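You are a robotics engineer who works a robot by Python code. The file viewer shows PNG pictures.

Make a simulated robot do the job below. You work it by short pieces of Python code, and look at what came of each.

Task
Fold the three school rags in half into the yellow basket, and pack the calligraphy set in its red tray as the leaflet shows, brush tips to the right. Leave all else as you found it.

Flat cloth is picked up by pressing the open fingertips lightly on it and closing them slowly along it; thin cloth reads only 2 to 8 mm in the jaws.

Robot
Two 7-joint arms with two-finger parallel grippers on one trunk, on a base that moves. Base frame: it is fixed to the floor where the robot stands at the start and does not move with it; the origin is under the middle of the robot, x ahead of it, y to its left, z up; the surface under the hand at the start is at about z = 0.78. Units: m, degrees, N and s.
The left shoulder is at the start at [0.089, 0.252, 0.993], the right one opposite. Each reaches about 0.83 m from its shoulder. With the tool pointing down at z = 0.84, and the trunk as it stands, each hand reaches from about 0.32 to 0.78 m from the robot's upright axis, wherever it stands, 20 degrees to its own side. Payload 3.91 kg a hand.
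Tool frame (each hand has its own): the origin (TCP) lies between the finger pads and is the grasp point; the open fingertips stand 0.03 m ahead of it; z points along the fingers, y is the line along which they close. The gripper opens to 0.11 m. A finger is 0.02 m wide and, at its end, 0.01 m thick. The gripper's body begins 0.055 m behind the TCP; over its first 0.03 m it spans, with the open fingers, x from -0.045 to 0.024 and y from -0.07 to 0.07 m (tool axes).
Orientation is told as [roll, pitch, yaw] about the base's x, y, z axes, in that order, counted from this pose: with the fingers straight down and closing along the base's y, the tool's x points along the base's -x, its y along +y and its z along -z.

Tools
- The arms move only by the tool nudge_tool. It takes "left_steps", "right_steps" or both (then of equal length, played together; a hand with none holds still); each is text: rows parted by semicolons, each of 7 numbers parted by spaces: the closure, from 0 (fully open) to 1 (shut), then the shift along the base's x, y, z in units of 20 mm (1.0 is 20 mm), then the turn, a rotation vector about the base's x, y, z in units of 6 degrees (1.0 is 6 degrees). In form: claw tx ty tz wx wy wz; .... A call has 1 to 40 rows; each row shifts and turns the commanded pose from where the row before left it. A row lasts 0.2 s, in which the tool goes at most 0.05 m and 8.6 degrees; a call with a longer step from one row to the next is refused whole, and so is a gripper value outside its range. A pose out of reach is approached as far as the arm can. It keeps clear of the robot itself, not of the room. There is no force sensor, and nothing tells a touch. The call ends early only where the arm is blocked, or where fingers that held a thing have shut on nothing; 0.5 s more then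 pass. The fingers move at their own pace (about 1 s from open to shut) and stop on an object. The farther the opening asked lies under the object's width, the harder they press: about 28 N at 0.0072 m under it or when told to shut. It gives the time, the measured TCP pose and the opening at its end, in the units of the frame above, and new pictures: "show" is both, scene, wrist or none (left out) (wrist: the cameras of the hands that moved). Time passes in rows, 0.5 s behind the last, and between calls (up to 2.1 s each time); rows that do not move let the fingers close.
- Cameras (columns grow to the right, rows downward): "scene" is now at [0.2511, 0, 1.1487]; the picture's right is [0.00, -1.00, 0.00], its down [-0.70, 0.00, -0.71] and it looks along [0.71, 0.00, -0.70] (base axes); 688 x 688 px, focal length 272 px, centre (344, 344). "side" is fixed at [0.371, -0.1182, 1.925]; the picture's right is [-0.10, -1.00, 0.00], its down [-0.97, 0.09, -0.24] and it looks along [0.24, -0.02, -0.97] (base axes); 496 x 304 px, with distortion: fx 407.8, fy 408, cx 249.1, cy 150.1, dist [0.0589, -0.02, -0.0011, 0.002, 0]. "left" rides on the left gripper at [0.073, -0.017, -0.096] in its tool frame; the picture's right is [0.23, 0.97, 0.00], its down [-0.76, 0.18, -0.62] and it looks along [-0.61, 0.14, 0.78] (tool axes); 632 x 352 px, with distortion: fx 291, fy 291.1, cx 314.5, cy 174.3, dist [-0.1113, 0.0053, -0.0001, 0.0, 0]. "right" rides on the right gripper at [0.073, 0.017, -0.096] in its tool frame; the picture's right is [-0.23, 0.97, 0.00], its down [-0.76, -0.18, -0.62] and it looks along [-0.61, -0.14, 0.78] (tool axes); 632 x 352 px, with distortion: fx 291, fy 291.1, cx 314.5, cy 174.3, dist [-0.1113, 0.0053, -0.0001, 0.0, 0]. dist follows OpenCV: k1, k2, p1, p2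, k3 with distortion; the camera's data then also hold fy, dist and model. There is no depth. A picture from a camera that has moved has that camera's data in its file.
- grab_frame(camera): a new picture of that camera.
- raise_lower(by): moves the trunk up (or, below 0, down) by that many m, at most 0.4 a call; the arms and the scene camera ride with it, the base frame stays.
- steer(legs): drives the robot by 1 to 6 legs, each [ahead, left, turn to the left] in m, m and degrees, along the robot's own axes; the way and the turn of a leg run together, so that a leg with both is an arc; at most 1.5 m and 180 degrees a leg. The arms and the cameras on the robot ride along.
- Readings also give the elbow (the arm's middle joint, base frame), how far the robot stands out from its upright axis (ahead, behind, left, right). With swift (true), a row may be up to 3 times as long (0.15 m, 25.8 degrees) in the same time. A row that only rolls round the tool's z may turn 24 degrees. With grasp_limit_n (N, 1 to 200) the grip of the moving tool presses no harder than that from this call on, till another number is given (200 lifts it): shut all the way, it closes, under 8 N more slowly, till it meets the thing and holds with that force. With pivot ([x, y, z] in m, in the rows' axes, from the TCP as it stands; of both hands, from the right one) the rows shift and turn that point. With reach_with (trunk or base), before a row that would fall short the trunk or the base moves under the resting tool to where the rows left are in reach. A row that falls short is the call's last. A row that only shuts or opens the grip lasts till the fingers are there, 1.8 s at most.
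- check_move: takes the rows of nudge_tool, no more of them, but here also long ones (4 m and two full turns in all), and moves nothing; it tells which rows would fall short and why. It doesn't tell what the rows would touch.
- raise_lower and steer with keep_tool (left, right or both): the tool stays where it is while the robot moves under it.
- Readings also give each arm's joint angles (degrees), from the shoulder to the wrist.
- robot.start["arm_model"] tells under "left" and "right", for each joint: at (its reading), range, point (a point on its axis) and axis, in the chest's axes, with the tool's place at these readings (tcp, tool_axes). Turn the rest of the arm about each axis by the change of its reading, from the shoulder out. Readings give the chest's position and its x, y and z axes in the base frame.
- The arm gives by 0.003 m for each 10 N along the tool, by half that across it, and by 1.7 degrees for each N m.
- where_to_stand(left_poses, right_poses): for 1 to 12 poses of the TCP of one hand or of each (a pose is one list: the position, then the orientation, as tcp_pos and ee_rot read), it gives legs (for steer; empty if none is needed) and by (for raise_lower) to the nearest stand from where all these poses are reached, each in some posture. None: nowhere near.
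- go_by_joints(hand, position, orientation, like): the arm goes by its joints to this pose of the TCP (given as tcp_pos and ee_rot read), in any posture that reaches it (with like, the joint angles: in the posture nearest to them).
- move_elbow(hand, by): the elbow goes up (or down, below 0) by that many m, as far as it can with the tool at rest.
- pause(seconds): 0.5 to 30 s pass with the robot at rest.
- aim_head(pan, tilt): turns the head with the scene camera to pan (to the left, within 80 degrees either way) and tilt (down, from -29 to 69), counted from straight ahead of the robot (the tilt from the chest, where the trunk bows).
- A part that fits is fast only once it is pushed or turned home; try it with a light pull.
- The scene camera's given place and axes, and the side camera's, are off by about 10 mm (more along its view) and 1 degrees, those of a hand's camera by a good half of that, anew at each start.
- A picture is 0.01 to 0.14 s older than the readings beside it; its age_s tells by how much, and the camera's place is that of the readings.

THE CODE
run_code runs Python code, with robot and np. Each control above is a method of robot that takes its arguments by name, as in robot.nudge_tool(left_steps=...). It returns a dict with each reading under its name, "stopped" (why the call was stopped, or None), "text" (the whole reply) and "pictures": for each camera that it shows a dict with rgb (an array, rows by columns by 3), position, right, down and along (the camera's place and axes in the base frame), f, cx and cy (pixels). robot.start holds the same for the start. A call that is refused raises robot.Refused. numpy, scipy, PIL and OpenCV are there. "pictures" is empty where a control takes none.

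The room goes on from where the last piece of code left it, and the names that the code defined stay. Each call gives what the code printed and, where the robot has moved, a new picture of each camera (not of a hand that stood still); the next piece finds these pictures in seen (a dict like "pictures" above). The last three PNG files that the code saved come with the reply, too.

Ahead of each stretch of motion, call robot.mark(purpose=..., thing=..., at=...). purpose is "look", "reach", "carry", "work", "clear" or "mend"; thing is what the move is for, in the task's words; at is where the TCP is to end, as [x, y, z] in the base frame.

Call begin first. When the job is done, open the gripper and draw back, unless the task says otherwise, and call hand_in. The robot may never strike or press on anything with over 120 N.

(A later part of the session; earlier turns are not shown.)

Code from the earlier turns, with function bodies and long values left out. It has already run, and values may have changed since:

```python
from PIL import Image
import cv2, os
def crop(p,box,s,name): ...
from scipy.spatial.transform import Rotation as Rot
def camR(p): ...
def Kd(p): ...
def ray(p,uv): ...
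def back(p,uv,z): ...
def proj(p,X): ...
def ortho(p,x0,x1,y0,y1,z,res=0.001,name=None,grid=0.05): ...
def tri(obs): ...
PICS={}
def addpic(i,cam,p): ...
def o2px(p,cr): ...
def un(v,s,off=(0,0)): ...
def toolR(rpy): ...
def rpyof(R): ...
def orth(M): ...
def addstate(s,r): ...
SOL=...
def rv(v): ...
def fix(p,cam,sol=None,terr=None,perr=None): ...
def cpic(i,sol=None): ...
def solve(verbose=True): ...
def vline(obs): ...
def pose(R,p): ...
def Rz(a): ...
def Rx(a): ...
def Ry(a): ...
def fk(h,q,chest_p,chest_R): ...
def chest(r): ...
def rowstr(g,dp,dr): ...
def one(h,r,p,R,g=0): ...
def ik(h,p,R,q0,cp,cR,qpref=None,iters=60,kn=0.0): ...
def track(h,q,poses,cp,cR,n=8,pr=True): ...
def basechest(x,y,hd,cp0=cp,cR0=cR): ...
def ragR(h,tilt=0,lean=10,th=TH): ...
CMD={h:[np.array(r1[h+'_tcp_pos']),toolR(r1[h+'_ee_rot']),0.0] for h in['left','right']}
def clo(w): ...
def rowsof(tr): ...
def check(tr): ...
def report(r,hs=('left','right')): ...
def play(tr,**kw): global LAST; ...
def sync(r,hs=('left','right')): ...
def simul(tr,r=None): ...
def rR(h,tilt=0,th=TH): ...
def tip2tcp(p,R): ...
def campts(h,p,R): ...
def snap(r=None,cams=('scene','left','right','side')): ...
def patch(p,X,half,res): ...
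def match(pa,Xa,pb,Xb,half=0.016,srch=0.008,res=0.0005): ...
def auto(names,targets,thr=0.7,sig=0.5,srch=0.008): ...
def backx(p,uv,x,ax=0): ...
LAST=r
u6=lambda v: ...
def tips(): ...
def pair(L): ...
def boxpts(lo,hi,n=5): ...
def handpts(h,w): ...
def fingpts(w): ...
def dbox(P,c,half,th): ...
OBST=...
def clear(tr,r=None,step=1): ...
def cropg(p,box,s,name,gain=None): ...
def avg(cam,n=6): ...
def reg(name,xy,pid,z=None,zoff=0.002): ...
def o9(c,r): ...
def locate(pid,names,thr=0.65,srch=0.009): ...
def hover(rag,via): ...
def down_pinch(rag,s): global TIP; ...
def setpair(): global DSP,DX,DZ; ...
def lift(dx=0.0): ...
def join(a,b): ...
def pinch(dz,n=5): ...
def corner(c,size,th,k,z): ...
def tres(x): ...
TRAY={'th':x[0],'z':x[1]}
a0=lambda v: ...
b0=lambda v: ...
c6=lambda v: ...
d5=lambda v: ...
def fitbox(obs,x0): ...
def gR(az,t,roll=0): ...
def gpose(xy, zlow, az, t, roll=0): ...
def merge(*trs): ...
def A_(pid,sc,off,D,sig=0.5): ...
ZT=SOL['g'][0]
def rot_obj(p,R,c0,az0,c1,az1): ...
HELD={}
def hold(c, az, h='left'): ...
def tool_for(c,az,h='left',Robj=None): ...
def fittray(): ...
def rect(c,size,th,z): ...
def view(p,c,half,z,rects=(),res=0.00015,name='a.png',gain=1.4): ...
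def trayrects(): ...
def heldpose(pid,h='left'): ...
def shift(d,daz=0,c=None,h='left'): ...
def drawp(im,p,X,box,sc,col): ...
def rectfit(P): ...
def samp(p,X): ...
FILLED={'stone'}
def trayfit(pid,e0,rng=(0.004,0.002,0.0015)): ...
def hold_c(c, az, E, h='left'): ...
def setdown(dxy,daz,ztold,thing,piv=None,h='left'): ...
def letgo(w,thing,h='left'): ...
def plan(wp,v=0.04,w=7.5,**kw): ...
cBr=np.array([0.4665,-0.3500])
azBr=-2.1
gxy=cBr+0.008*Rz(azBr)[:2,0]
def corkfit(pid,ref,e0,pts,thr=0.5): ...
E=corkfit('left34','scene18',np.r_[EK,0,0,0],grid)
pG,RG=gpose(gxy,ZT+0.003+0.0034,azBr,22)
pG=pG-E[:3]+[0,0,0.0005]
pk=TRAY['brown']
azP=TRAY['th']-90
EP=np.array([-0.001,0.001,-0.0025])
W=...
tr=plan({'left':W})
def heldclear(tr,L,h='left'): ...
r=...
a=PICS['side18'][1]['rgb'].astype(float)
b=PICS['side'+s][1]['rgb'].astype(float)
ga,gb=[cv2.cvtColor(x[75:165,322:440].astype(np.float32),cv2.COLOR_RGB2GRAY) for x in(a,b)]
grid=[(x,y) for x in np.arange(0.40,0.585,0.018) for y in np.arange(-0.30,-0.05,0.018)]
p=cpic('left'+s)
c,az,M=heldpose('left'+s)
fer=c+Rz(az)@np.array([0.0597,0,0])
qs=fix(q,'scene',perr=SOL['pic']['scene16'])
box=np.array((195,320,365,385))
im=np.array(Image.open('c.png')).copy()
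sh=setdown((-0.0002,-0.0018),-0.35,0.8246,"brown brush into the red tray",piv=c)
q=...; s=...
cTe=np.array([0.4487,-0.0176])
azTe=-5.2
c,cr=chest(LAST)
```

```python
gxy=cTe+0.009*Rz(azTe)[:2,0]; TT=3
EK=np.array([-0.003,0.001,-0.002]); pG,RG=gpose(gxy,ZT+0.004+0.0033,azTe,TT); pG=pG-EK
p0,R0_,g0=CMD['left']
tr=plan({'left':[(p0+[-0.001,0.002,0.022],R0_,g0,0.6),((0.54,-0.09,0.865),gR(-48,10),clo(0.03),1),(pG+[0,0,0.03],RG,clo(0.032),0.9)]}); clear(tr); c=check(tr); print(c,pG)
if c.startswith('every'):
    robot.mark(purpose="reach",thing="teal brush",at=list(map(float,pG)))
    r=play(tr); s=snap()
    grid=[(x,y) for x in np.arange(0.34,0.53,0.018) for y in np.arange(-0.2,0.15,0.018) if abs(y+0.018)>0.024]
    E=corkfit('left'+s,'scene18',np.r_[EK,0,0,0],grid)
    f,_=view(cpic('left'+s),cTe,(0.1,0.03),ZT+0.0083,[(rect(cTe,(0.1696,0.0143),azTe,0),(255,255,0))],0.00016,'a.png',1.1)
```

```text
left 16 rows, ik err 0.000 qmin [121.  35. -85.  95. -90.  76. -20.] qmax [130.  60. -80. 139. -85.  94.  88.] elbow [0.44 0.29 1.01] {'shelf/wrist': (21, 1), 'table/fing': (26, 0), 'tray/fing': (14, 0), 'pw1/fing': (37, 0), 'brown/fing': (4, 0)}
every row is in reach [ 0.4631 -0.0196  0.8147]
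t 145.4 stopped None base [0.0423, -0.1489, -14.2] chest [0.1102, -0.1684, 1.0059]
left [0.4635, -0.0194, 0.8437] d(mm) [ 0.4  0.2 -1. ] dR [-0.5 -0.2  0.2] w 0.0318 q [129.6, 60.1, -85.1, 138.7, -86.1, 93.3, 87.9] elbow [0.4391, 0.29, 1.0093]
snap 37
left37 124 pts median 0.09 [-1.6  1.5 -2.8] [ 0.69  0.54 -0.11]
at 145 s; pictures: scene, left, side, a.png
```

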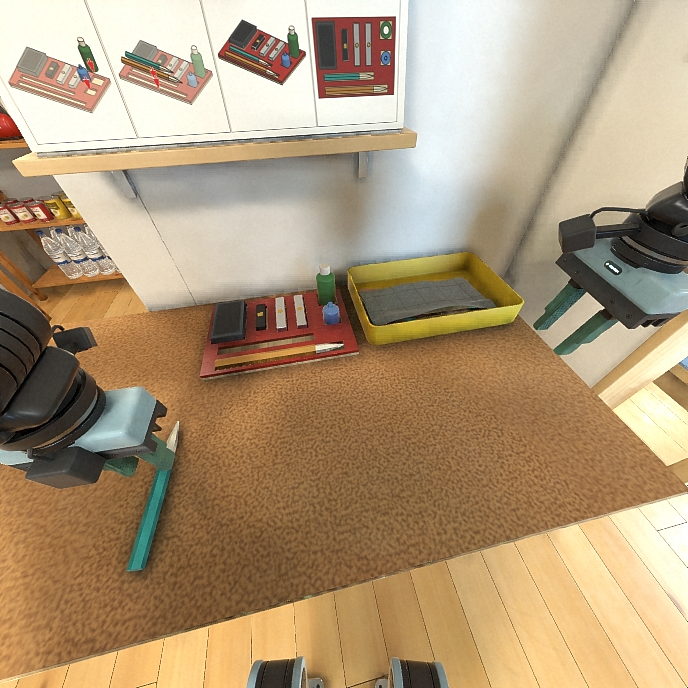

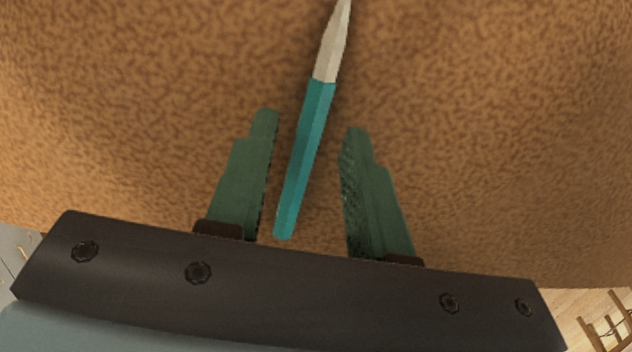

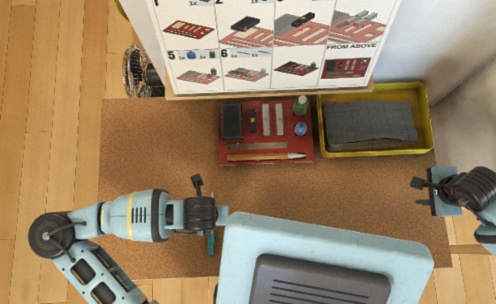

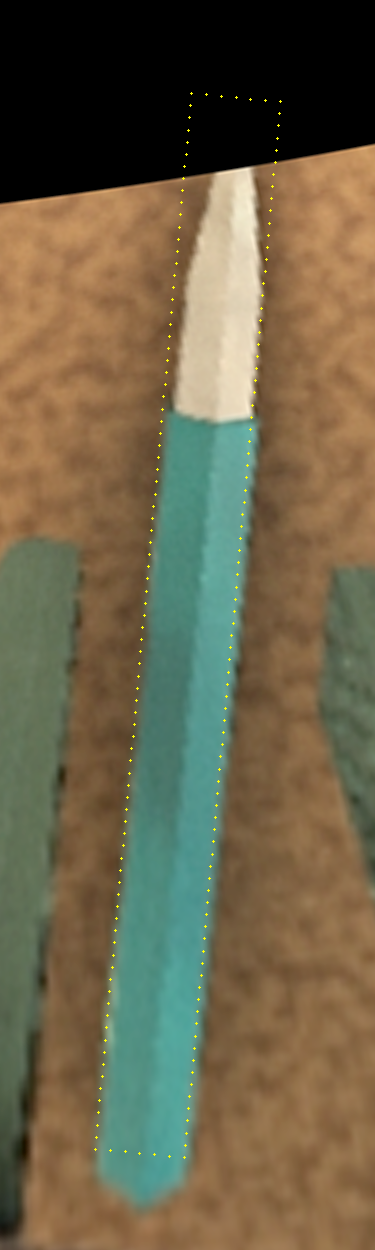

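```python
pG,RG=gpose(gxy,ZT+0.004+0.0033,azTe,TT); pG=pG-E[:3]+[0,0,0.0008]
tr=plan({'left':[(pG+[0,0,0.012],RG,clo(0.031),0.5),(pG,RG,clo(0.031),0.3)]}); clear(tr); c=check(tr); print(c)
if c.startswith('every'):
    robot.mark(purpose="reach",thing="teal brush",at=list(map(float,pG)))
    r=play(tr)
    r=play({'left':[(CMD['left'][0],CMD['left'][1],1.0)]},grasp_limit_n=14)
    hold_c(np.r_[cTe,ZT],azTe,E)
    o,Ro=HELD['left']; HELD['left']=(o+Ro@np.array([0,0,0.0083]),Ro)   # origin on the brush's axis
    pk=TRAY['teal']; EP=np.array([-0.001,0.001,-0.003]); RB=lambda az,ro: Ry(-ro)@Rz(az)
    W=[tool_for(np.r_[cTe+[0.002,-0.001],ZT+0.036]-EP,azTe)+(1,0.6),tool_for(np.array([0.54,-0.085,ZT+0.05])-EP,0,Robj=RB(-50,4))+(1,1),tool_for(np.array([pk[0]-0.012,pk[1],ZT+0.044])-EP,0,Robj=RB(azP+2,8))+(1,1),tool_for(np.array([pk[0],pk[1],ZT+0.030])-EP,0,Robj=Rz(TRAY['th'])@Ry(-8)@Rz(-90))+(1,0.45)]
    tr=plan({'left':W}); clear(tr); c=check(tr); print(c)
    o,Ro=HELD['left']; m={}
    for i,(p_,R_,g_) in enumerate(tr['left']):
        P=p_+R_@o+(np.linspace(-.085,.085,23)[:,None]*np.array([1,0,0]))@(R_@Ro).T
        for on,ob in OBST.items():
            d=dbox(P,*ob).min()-0.0083
            if d<m.get(on,(0.04,))[0]: m[on]=(round(float(d),3),i)
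    print(m)
```

```text
left 4 rows, ik err 0.000 qmin [126.  60. -88. 139. -91.  91.  88.] qmax [129.  60. -86. 139. -87.  93.  88.] elbow [0.44 0.29 1.  ] {'table/fing': (10, 3)}
every row is in reach
t 146.7 stopped None base [0.0423, -0.1489, -14.2] chest [0.1103, -0.1684, 1.0059]
left [0.4615, -0.02, 0.8154] d(mm) [-0.2  0.1 -0.9] dR [-0.4 -0.2  0.1] w 0.0318 q [125.7, 60.2, -87.2, 139.5, -91.4, 91.2, 88.3] elbow [0.4398, 0.291, 0.995]
t 147.8 stopped None base [0.0423, -0.1489, -14.2] chest [0.1103, -0.1684, 1.0059]
left [0.4616, -0.02, 0.8154] d(mm) [-0.1  0.1 -0.9] dR [-0.4  0.2  0.1] w 0.015 q [125.7, 60.1, -87.2, 139.2, -91.0, 91.3, 88.0] elbow [0.44, 0.29, 0.9941]
left 16 rows, ik err 0.000 qmin [127.  28. -87.  89. -95.  89. -18.] qmax [130.  60. -84. 139. -86.  94.  88.] elbow [0.52 0.12 1.  ] {'table/fing': (17, 0), 'brown/fing': (17, 14), 'tray/fing': (18, 15), 'shelf/wrist': (16, 15), 'pw1/fing': (20, 15), 'leaflet/wrist': (37, 14), 'ink/fing': (31, 15)}
every row is in reach
{'table': (0.01, 0), 'brown': (0.015, 12), 'tray': (0.012, 15), 'stone': (0.014, 15), 'pw1': (0.021, 15), 'pw2': (0.02, 15), 'dropper': (0.029, 15), 'ink': (0.033, 15)}
at 148 s; pictures: scene, left, side
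```

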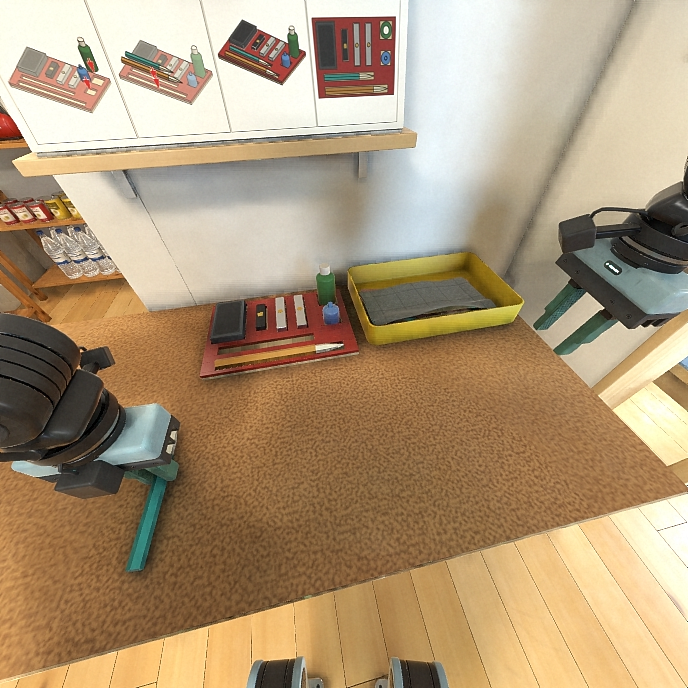

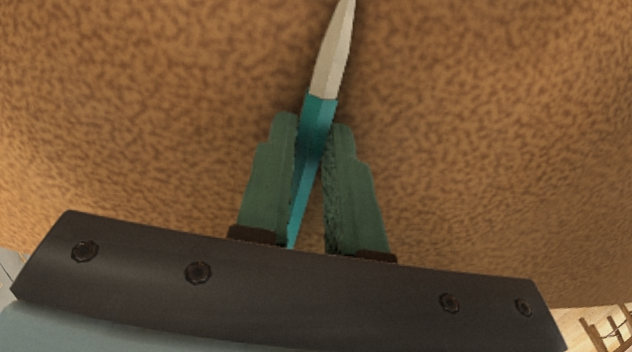

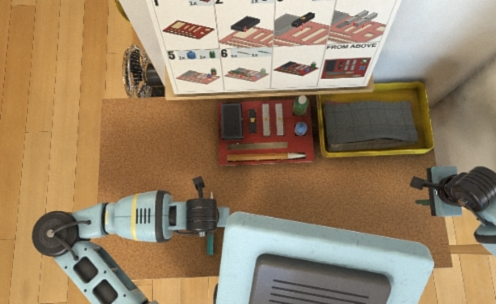

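```python
robot.mark(purpose="carry",thing="teal brush into the red tray",at=list(map(float,W[-1][0]-[0,0,0.01])))
r=play(tr); s=snap()
grid=[(x,y) for x in np.arange(0.40,0.585,0.018) for y in np.arange(-0.26,0.0,0.018)]
ec=corkfit('left'+s,'scene18',np.r_[EP,0,0,0],grid)
p=cpic('left'+s); c,az,M=heldpose('left'+s); print('held axis',c,az,M[:,0],'slot',TRAY['teal'][:2],azP)
view(p,(0.68,-0.17),(0.1,0.1),TRAY['z'],trayrects(),0.00018,'a.png')
fer=c+M@np.array([0.0353,0,0]); cu=c+M@np.array([0,0,0.00415])
f,_=view(p,c,(0.03,0.09),cu[2],[(rect(cu[:2],(0.1696,0.0143),az,0),(255,255,0)),(rect(TRAY['teal'][:2],TRAY['teal'][2:],TRAY['th'],0),(0,255,255)),(rect(fer[:2],(0.0001,0.03),az,0),(255,0,0))],0.00012,'b.png',1.3)
q=avg('scene',6); qs=fix(q,'scene',perr=SOL['pic']['scene16']); box=np.array((195,310,365,385)); crop(q,tuple(box),8,'c.png'); im=np.array(Image.open('c.png')).copy()
drawp(im,qs,rect(TRAY['teal'][:2],TRAY['teal'][2:],TRAY['th'],TRAY['z']),box,8,(255,255,0))
drawp(im,qs,np.array([c+M@np.array([u,0,0.0]) for u in(-0.0848,0.0353,0.0848)]),box,8,(255,0,0))
Image.fromarray(im).save('c.png')
```

```text
t 151.4 stopped None base [0.0423, -0.1489, -14.2] chest [0.1103, -0.1686, 1.0058]
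left [0.6509, -0.1745, 0.8358] d(mm) [ 0.7  0.4 -1.3] dR [0.2 0.5 0.2] w 0.015 q [127.3, 28.0, -86.8, 88.4, -94.9, 89.1, -17.9] elbow [0.5171, 0.1229, 1.003]
snap 38
left38 81 pts median 0.05 [-0.9  0.7 -2.8] [ 0.45 -0.   -0.11]
held axis [ 0.6539 -0.1622  0.8047] -92.3397119905882 [-0.0408 -0.9991 -0.0112] slot [ 0.6534 -0.1627] -92.42704631797208
at 151 s; pictures: scene, left, side, a.png, b.png, c.png
```

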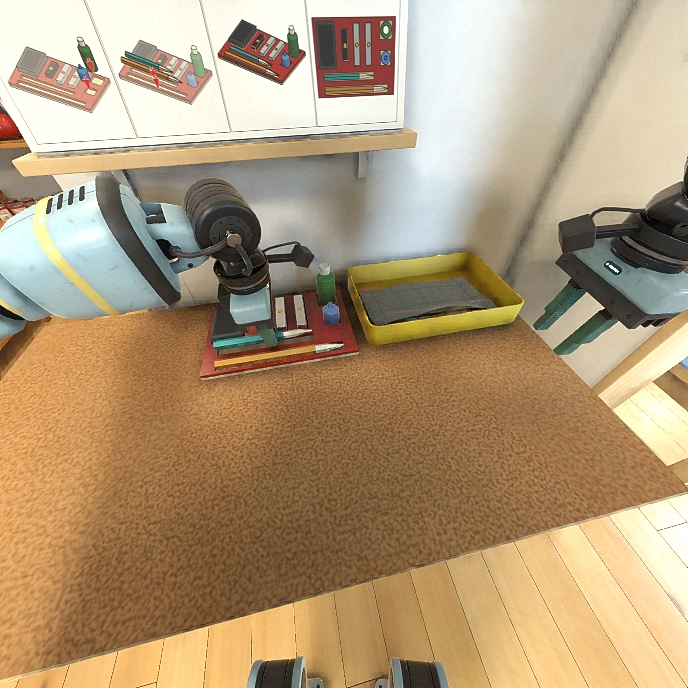

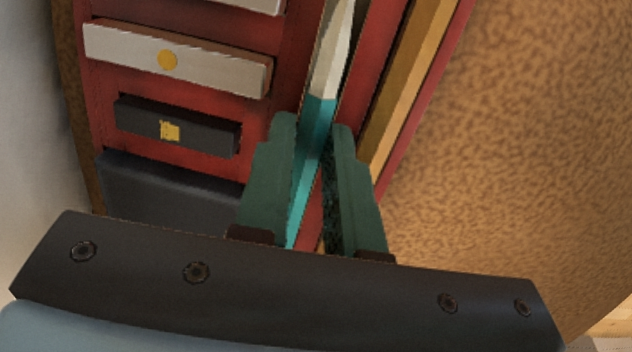

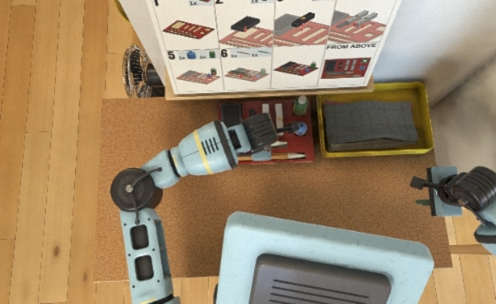

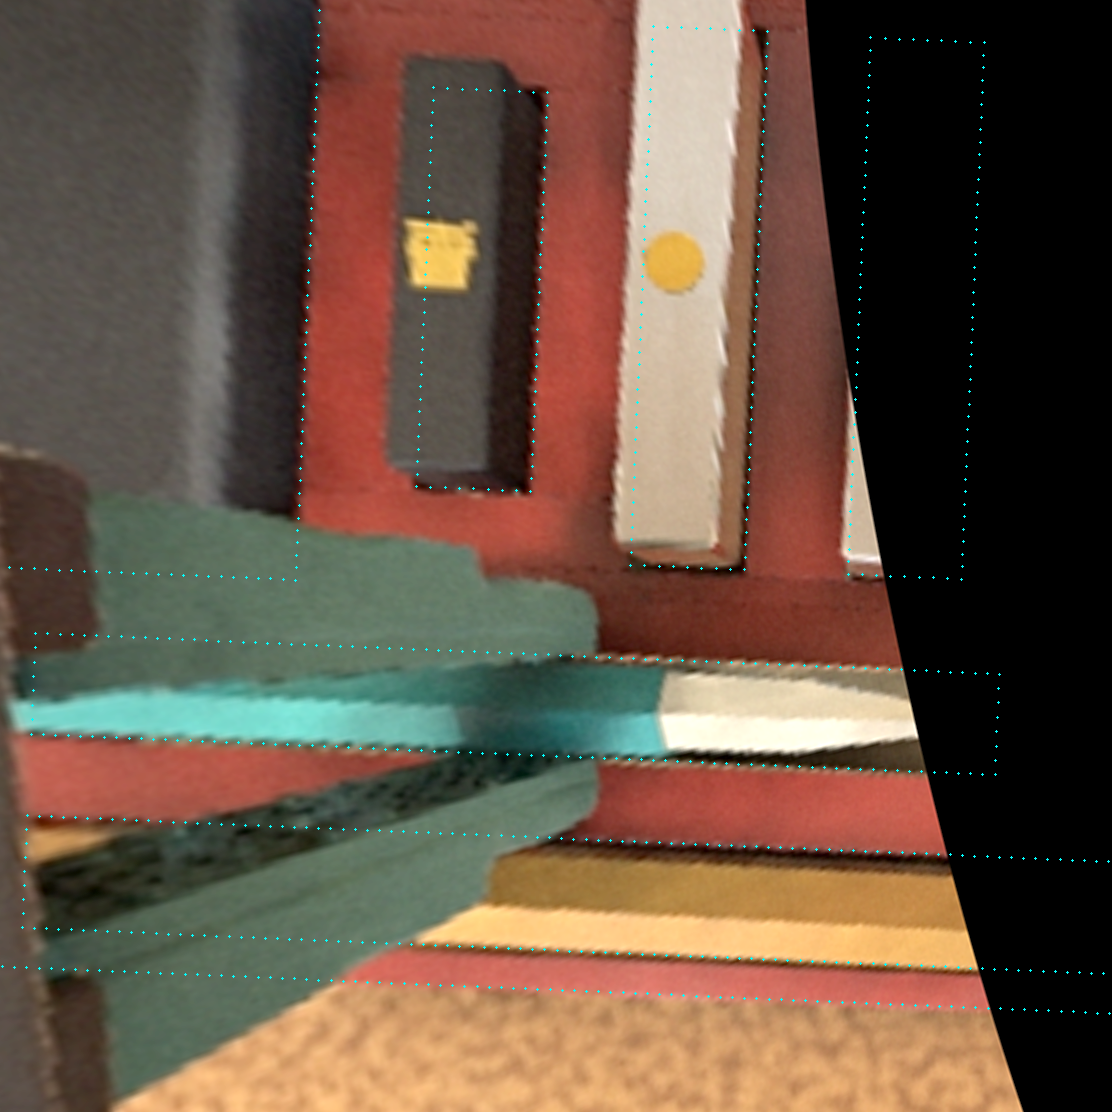

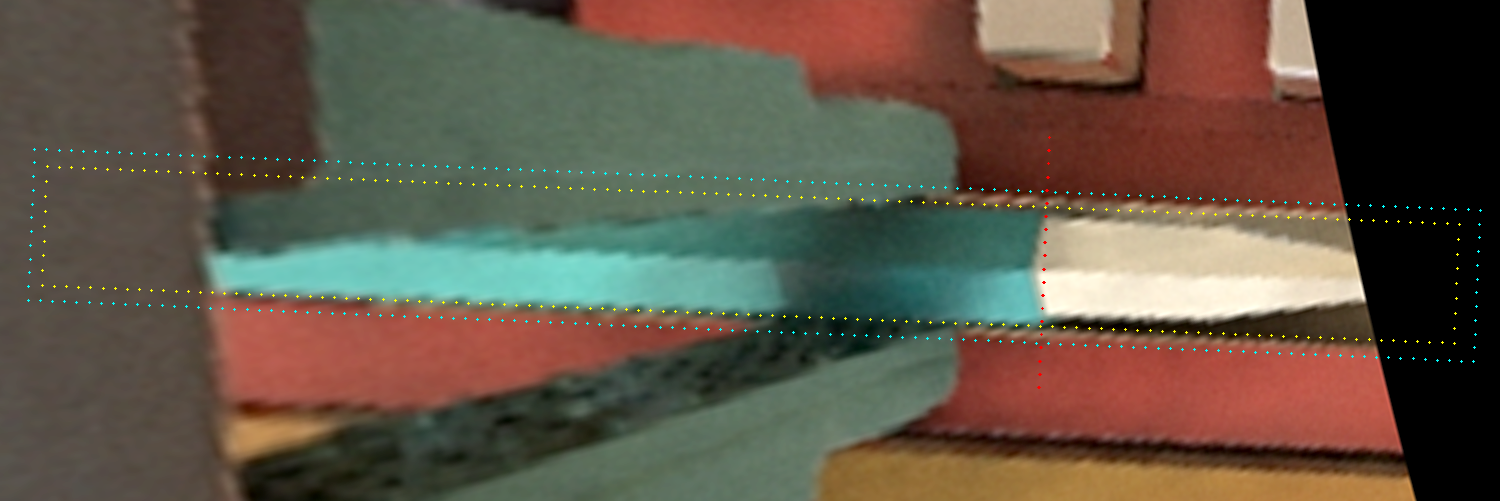

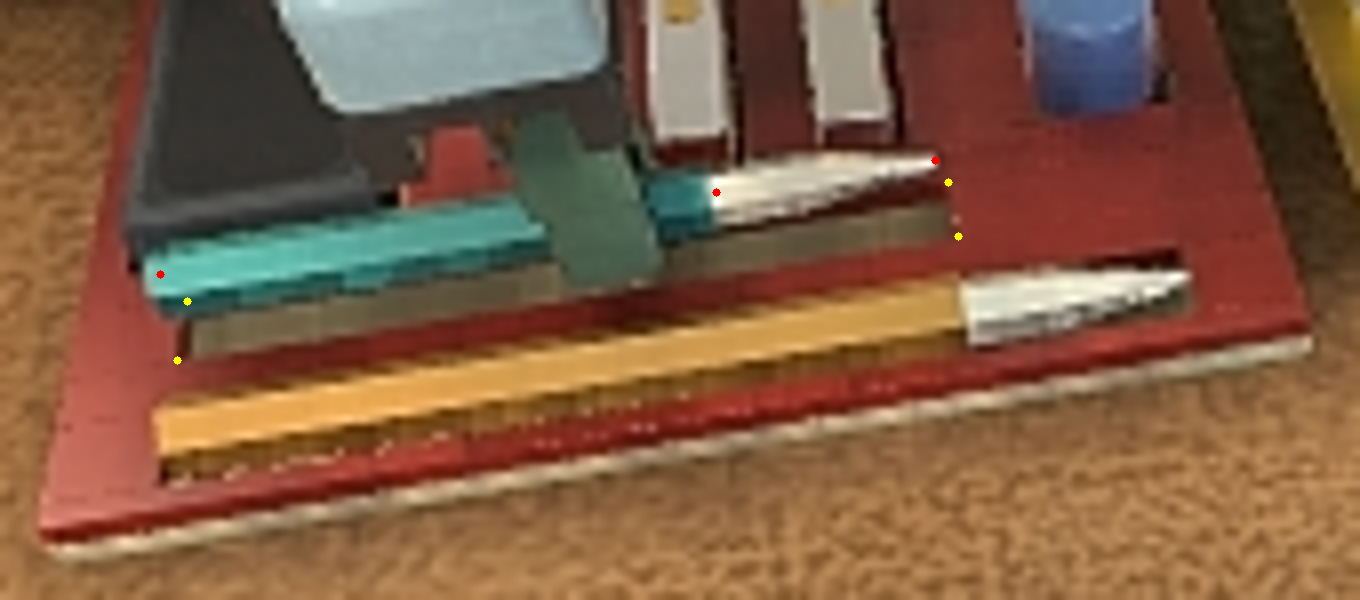

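```python
import inspect
sh=setdown((-0.0003,-0.0012),0,0.8262,"teal brush into the red tray",piv=c)
q=avg('scene',6); crop(q,(195,310,365,385),8,'c.png')
```

```text
t 152.4 stopped None base [0.0423, -0.1489, -14.2] chest [0.1103, -0.1684, 1.0058]
left [0.6505, -0.1756, 0.8268] d(mm) [ 0.6  0.5 -0.7] dR [0.1 0.4 0.3] w 0.015 q [126.6, 27.9, -87.1, 88.5, -95.7, 88.4, -17.6] elbow [0.5171, 0.1221, 0.9981]
short by 0.6 mm
at 152 s; pictures: scene, left, side, c.png
```

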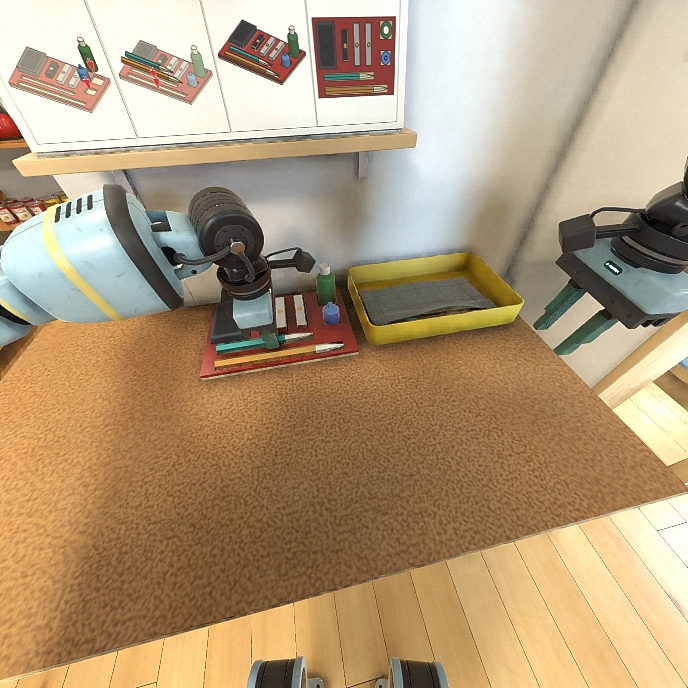

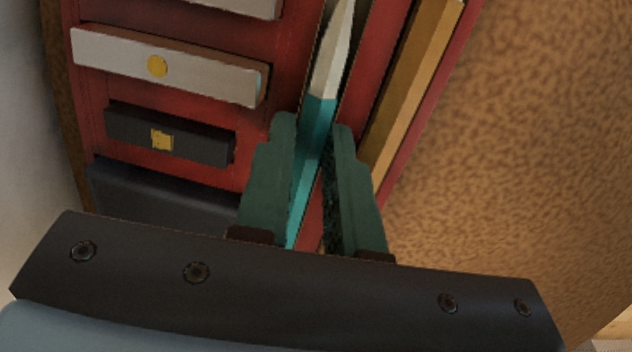

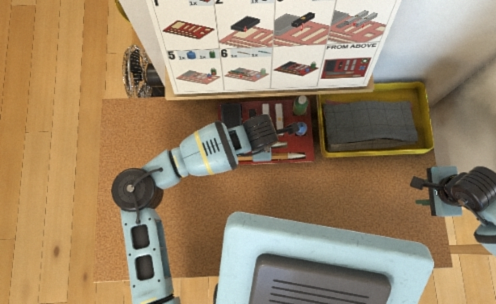

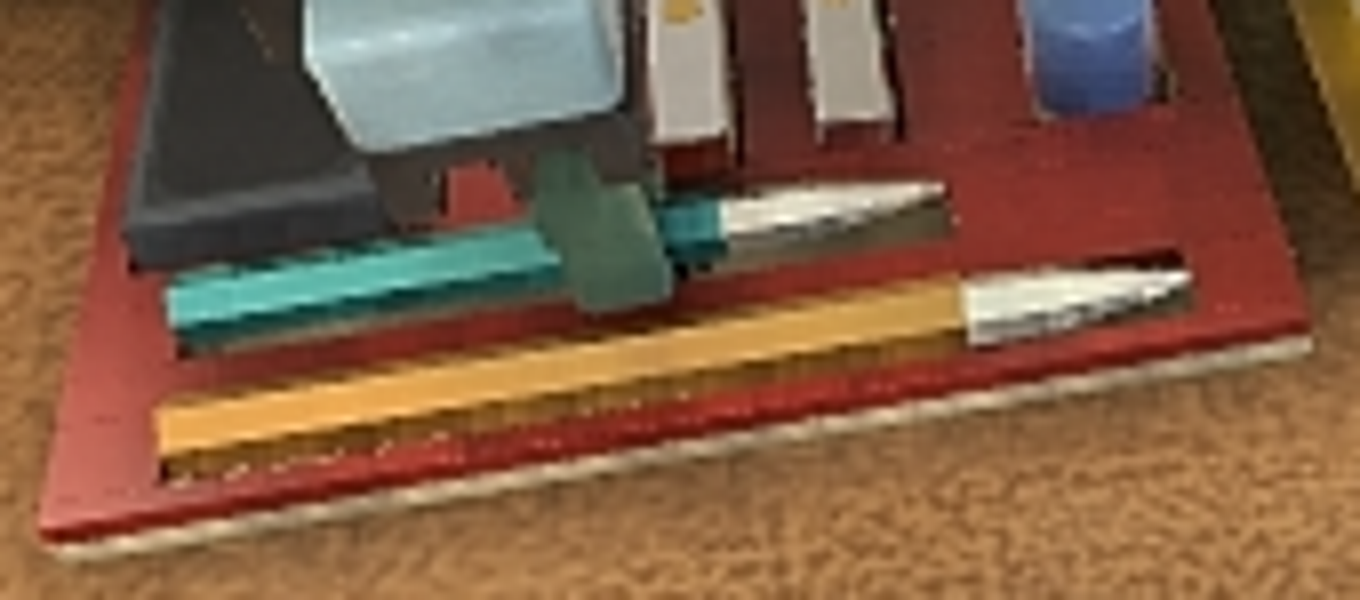

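```python
ql=avg('left',6)
print(type(ql))
crop(ql,(230,0,430,260),4,'c.png')
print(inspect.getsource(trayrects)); print(TRAY)
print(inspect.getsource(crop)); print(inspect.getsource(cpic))
```

```text
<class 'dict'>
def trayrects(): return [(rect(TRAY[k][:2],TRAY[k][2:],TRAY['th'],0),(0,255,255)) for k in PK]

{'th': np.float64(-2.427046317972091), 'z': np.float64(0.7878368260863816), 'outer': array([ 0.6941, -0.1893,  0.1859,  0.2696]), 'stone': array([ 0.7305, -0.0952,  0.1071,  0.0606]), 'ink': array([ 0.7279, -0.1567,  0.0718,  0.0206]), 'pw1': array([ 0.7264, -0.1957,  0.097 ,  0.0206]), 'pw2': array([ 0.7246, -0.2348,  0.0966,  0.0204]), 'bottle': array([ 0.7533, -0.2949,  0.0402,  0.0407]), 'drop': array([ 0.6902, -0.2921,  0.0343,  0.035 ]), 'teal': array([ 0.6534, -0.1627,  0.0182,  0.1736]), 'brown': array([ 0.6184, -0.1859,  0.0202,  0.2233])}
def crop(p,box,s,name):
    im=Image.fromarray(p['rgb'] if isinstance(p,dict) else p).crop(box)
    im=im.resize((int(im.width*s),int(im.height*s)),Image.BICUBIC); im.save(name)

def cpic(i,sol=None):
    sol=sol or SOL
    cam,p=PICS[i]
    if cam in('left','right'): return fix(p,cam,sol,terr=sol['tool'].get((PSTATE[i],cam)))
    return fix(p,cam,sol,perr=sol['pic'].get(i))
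at 152 s; pictures: c.png
```

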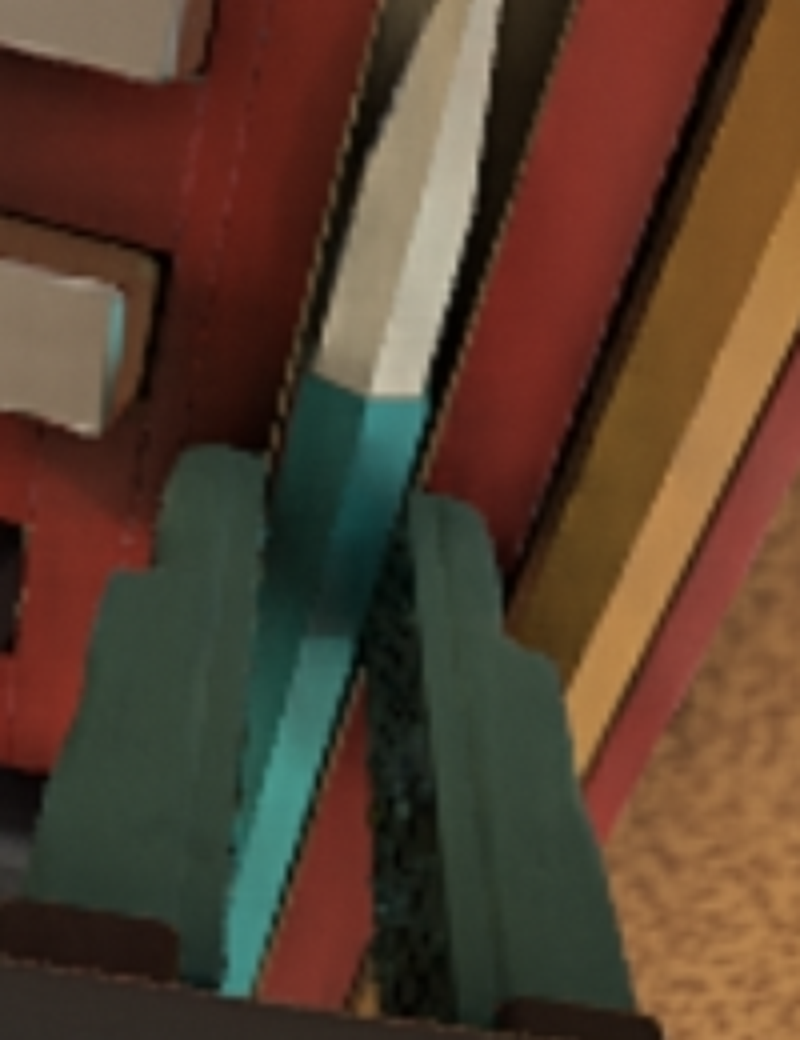

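```python
r=letgo(0.022,"teal brush")
q=avg('scene',6); crop(q,(195,310,365,385),8,'c.png')
```

```text
t 153.0 stopped None base [0.0423, -0.1489, -14.2] chest [0.1103, -0.1684, 1.0058]
left [0.6502, -0.1757, 0.8268] d(mm) [ 0.3  0.4 -0.7] dR [0.1 0.4 0.3] w 0.0219 q [126.5, 28.0, -87.1, 88.6, -95.7, 88.4, -17.5] elbow [0.5171, 0.1221, 0.9981]
at 153 s; pictures: scene, left, side, c.png
```

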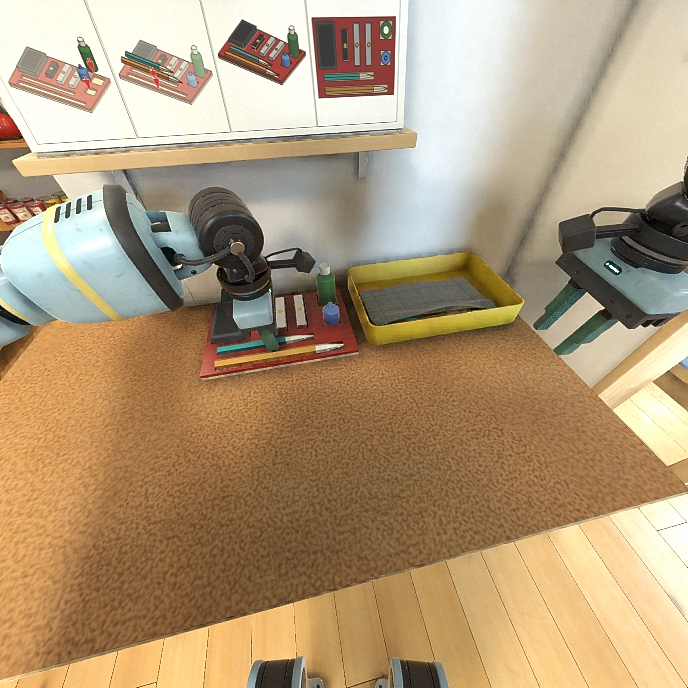

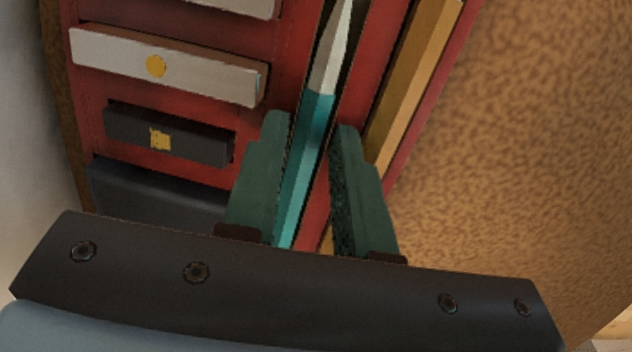

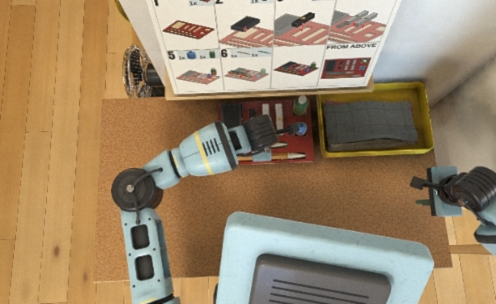

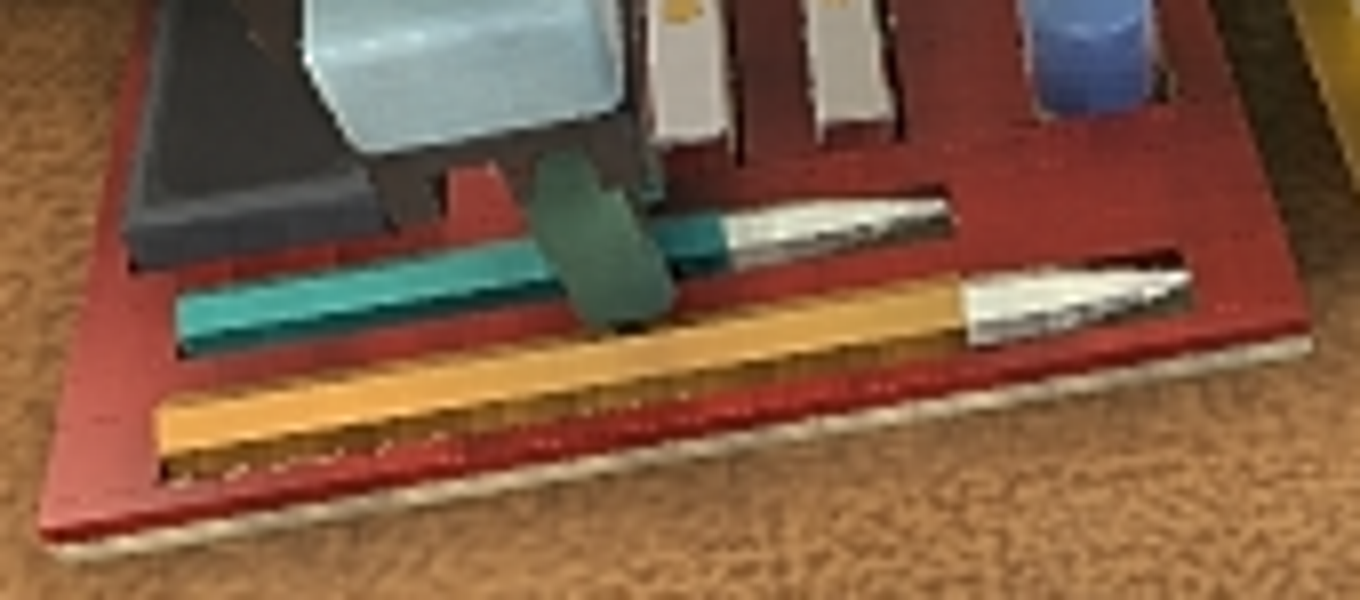

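```python
OBST['teal']=((0.6534,-0.1627,0.7895),(0.0075,0.085,0.008),-2.43)
p,R,g=CMD['left']
print(np.round(R,3))
pR,RR,gRr=CMD['right']
wl=[(p+[-0.002,0,0.022],R,g,0.6),(p+[-0.03,0.012,0.042],R,clo(0.04),1.0),(np.array([0.53,0.03,0.90]),R,0.0,1.0)]
tr=plan({'left':wl})
clear(tr)
for a in tr['left']: print(np.round(a[0],4),round(a[2],2))
trR={'right':[(pR,RR,max(0.0,gRr*(1-(i+1)/6))) for i in range(len(tr['left']))]}
clear(trR)
print(np.round(RR,3))
```

```text
[[-0.047 -0.99   0.13 ]
 [-0.998  0.041 -0.054]
 [ 0.049 -0.132 -0.99 ]]
left 10 rows, ik err 0.000 qmin [127.  28. -87.  89. -96.  89. -17.] qmax [133.  68. -79. 128. -83.  97.  -8.] elbow [0.41 0.32 1.02] {'shelf/wrist': (13, 1), 'table/fing': (24, 0), 'tray/fing': (12, 0), 'ink/fing': (21, 0), 'pw1/fing': (11, 0), 'pw2/fing': (37, 0), 'brown/fing': (6, 0), 'teal/fing': (5, 0), 'shelf/fore': (39, 1), 'leaflet/wrist': (33, 1)}
[ 0.6497 -0.1761  0.833 ] 0.8
[ 0.6479 -0.1761  0.8491] 0.8
[ 0.6204 -0.1645  0.8692] 0.64
[ 0.5997 -0.1462  0.8781] 0.53
[ 0.5801 -0.1225  0.8856] 0.43
[ 0.5625 -0.0932  0.8917] 0.32
[ 0.5478 -0.058   0.8962] 0.21
[ 0.5367 -0.017   0.899 ] 0.11
[0.5312 0.0177 0.8999] 0.03
[0.53 0.03 0.9 ] 0.0
right 10 rows, ik err 0.000 qmin [145.  59. -98. 106. -76.  87. -55.] qmax [145.  59. -98. 106. -76.  87. -55.] elbow [ 0.18 -0.72  1.05] {}
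[[ 0.024  0.996  0.091]
 [ 0.992 -0.035  0.119]
 [ 0.121  0.087 -0.989]]
at 153 s; pictures: none, as the robot has not moved
```

```python
wl=[(p+[-0.003,0,0.019],R,g,0.5),(p+[-0.03,0.012,0.038],R,clo(0.034),1.0),(np.array([0.53,0.03,0.90]),R,0.0,1.0)]
tr=plan({'left':wl})
N=len(tr['left'])
tr['right']=[(pR,RR,max(0.0,gRr*(1-(i+1)/6))) for i in range(N)]
clear(tr)
robot.mark(purpose="clear",thing="calligraphy set in the red tray",at=[0.53,0.03,0.90])
r=play(tr)
q=avg('scene',8); crop(q,(190,245,375,390),7,'c.png'); crop(q,(335,240,535,355),6,'d.png'); crop(q,(200,5,410,110),6,'e.png')
```

```text
left 10 rows, ik err 0.000 qmin [127.  28. -87.  89. -96.  89. -17.] qmax [133.  68. -79. 128. -83.  97.  -8.] elbow [0.41 0.32 1.02] {'shelf/wrist': (15, 1), 'table/fing': (23, 0), 'tray/fing': (11, 0), 'ink/fing': (21, 0), 'pw1/fing': (10, 0), 'pw2/fing': (37, 0), 'brown/fing': (6, 0), 'teal/fing': (4, 0), 'leaflet/wrist': (36, 1)}
right 10 rows, ik err 0.000 qmin [145.  59. -98. 106. -76.  87. -55.] qmax [145.  59. -98. 106. -76.  87. -55.] elbow [ 0.18 -0.72  1.05] {}
t 155.5 stopped None base [0.0423, -0.1489, -14.2] chest [0.1102, -0.1685, 1.0061]
left [0.5302, 0.0306, 0.8995] d(mm) [ 0.2  0.6 -0.5] dR [-0.2  0.3  0.3] w 0.1101 q [133.7, 68.2, -80.1, 128.2, -83.2, 96.5, -17.5] elbow [0.4041, 0.325, 1.02]
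right [0.4696, -0.5602, 0.8991] d(mm) [-0.4 -0.2 -0.9] dR [ 0.1 -0.3 -0. ] w 0.1098 q [144.5, 59.2, -97.6, 106.5, -75.8, 86.9, -55.1] elbow [0.18, -0.7249, 1.053]
at 155 s; pictures: scene, right, left, side, c.png, d.png, e.png
```

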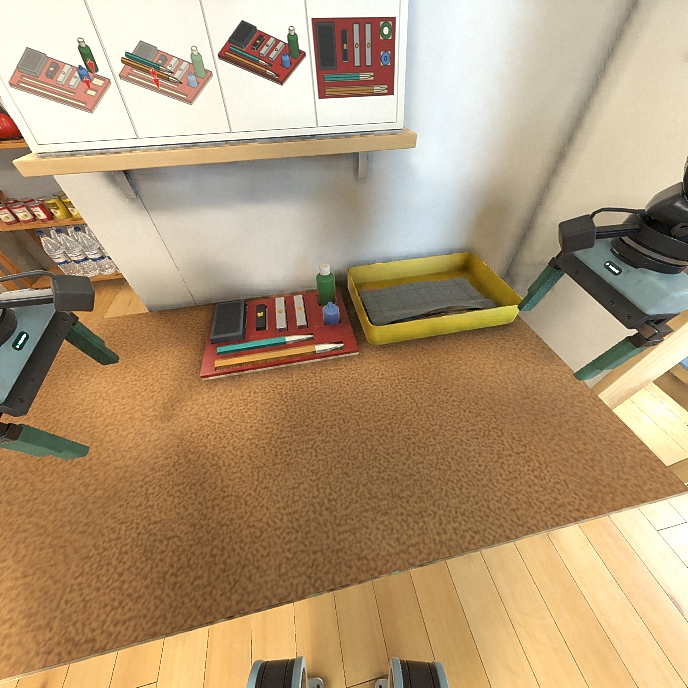

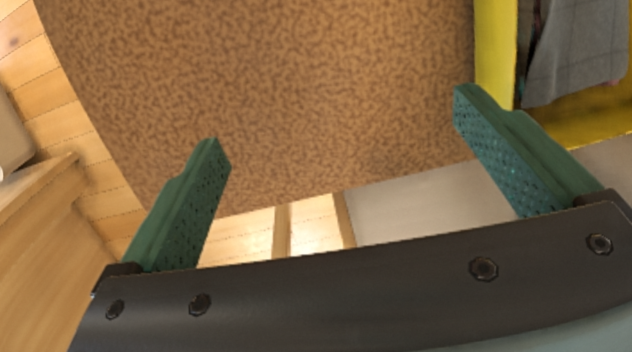

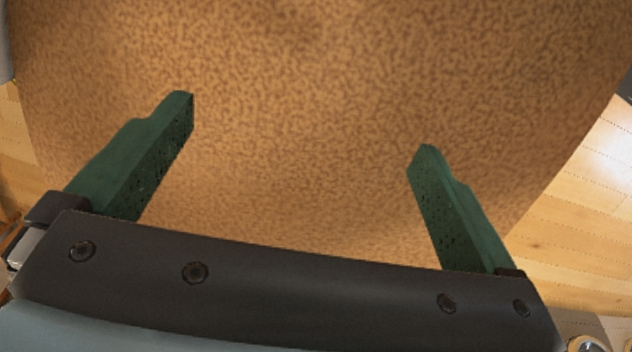

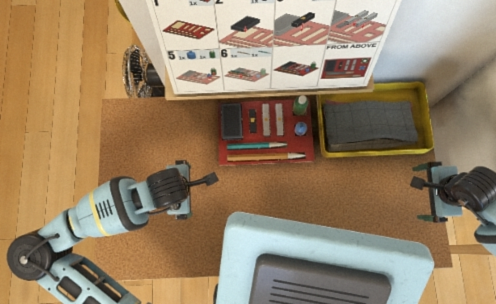

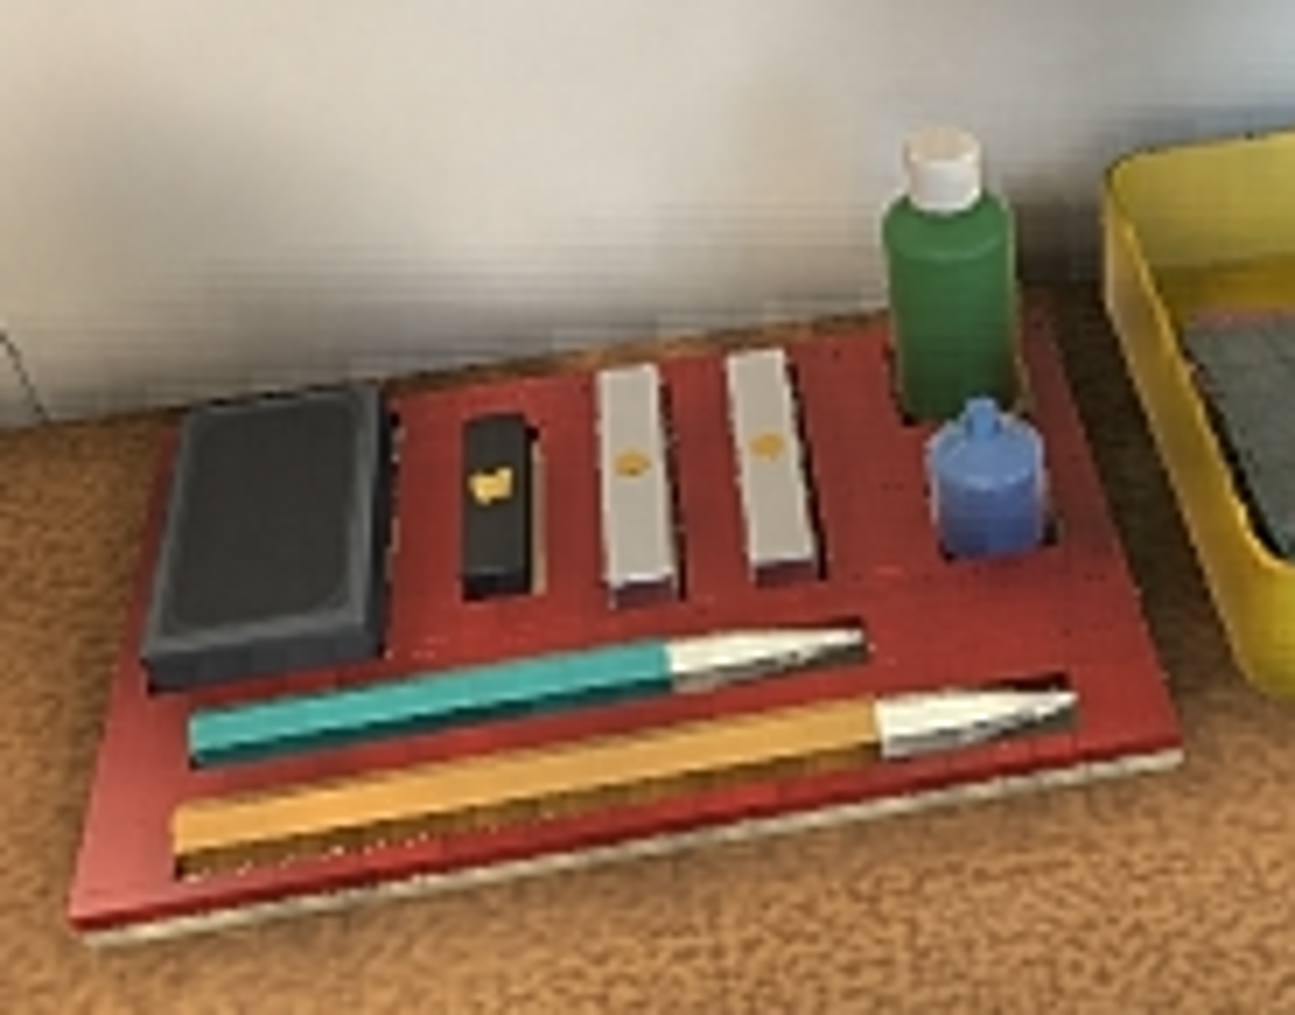

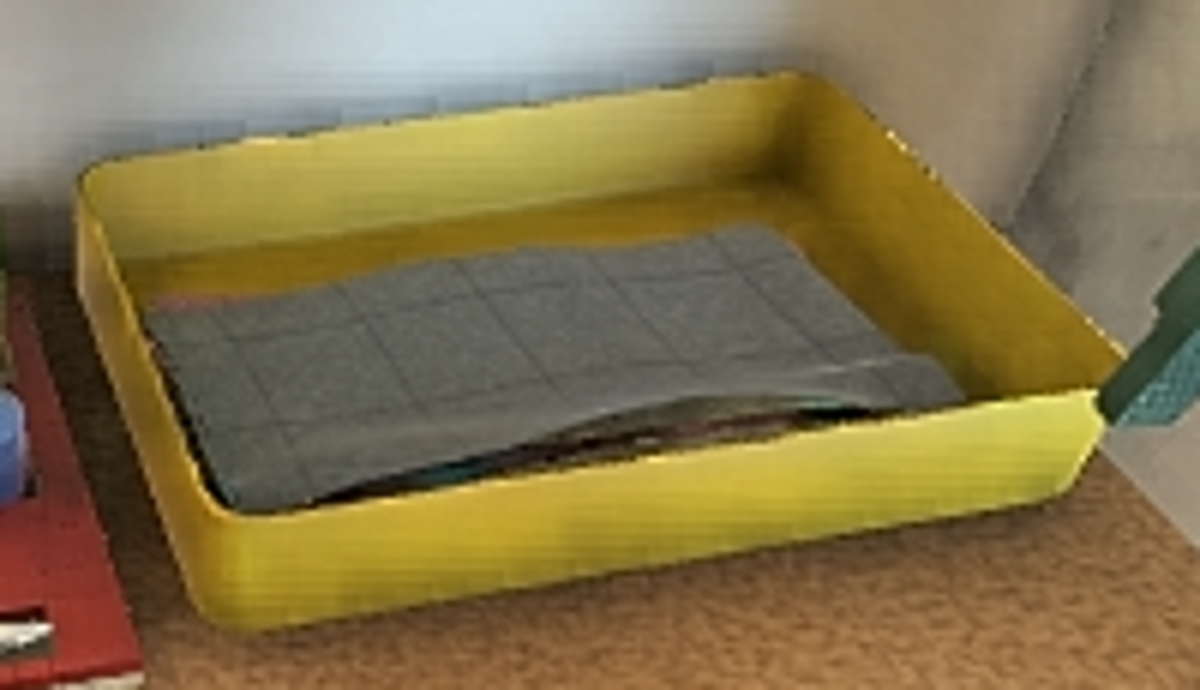

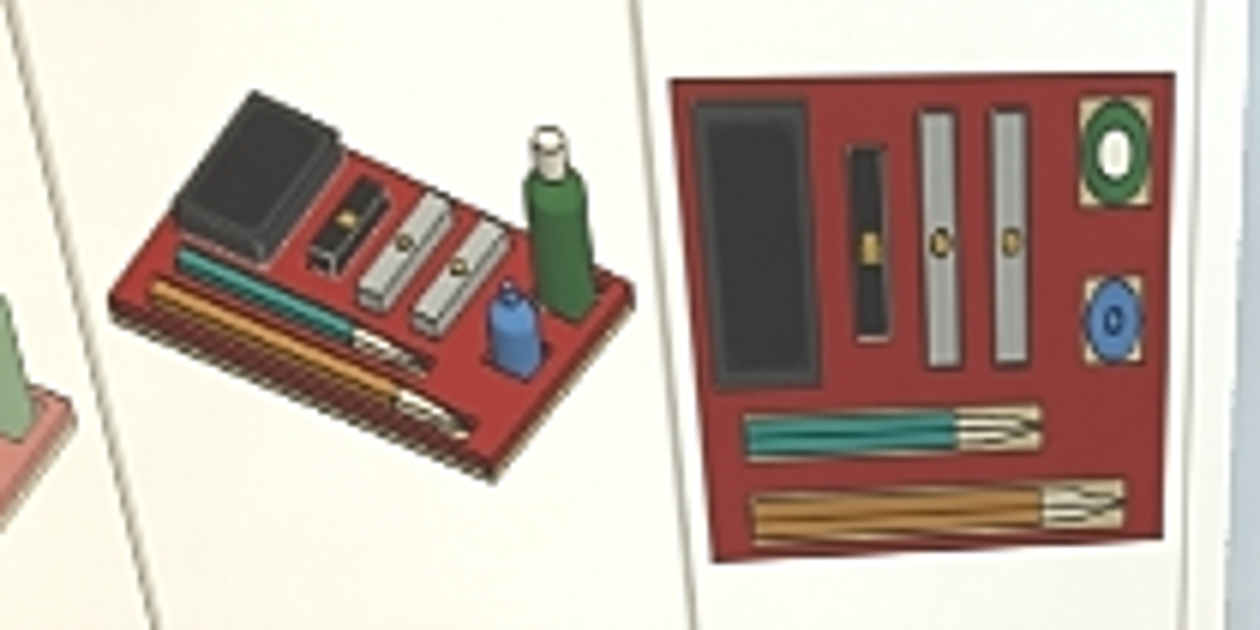

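```python
qs=avg('side',10)
st=robot.start['pictures']['side']['rgb']
im=np.vstack([st,qs['rgb']])
Image.fromarray(im.astype(np.uint8)).resize((992,1216),Image.BICUBIC).save('a.png')
crop(qs,(210,75,440,175),6,'b.png')
q=avg('scene',12); crop(q,(285,325,360,365),16,'c.png')
```

```text
at 155 s; pictures: a.png, b.png, c.png
```

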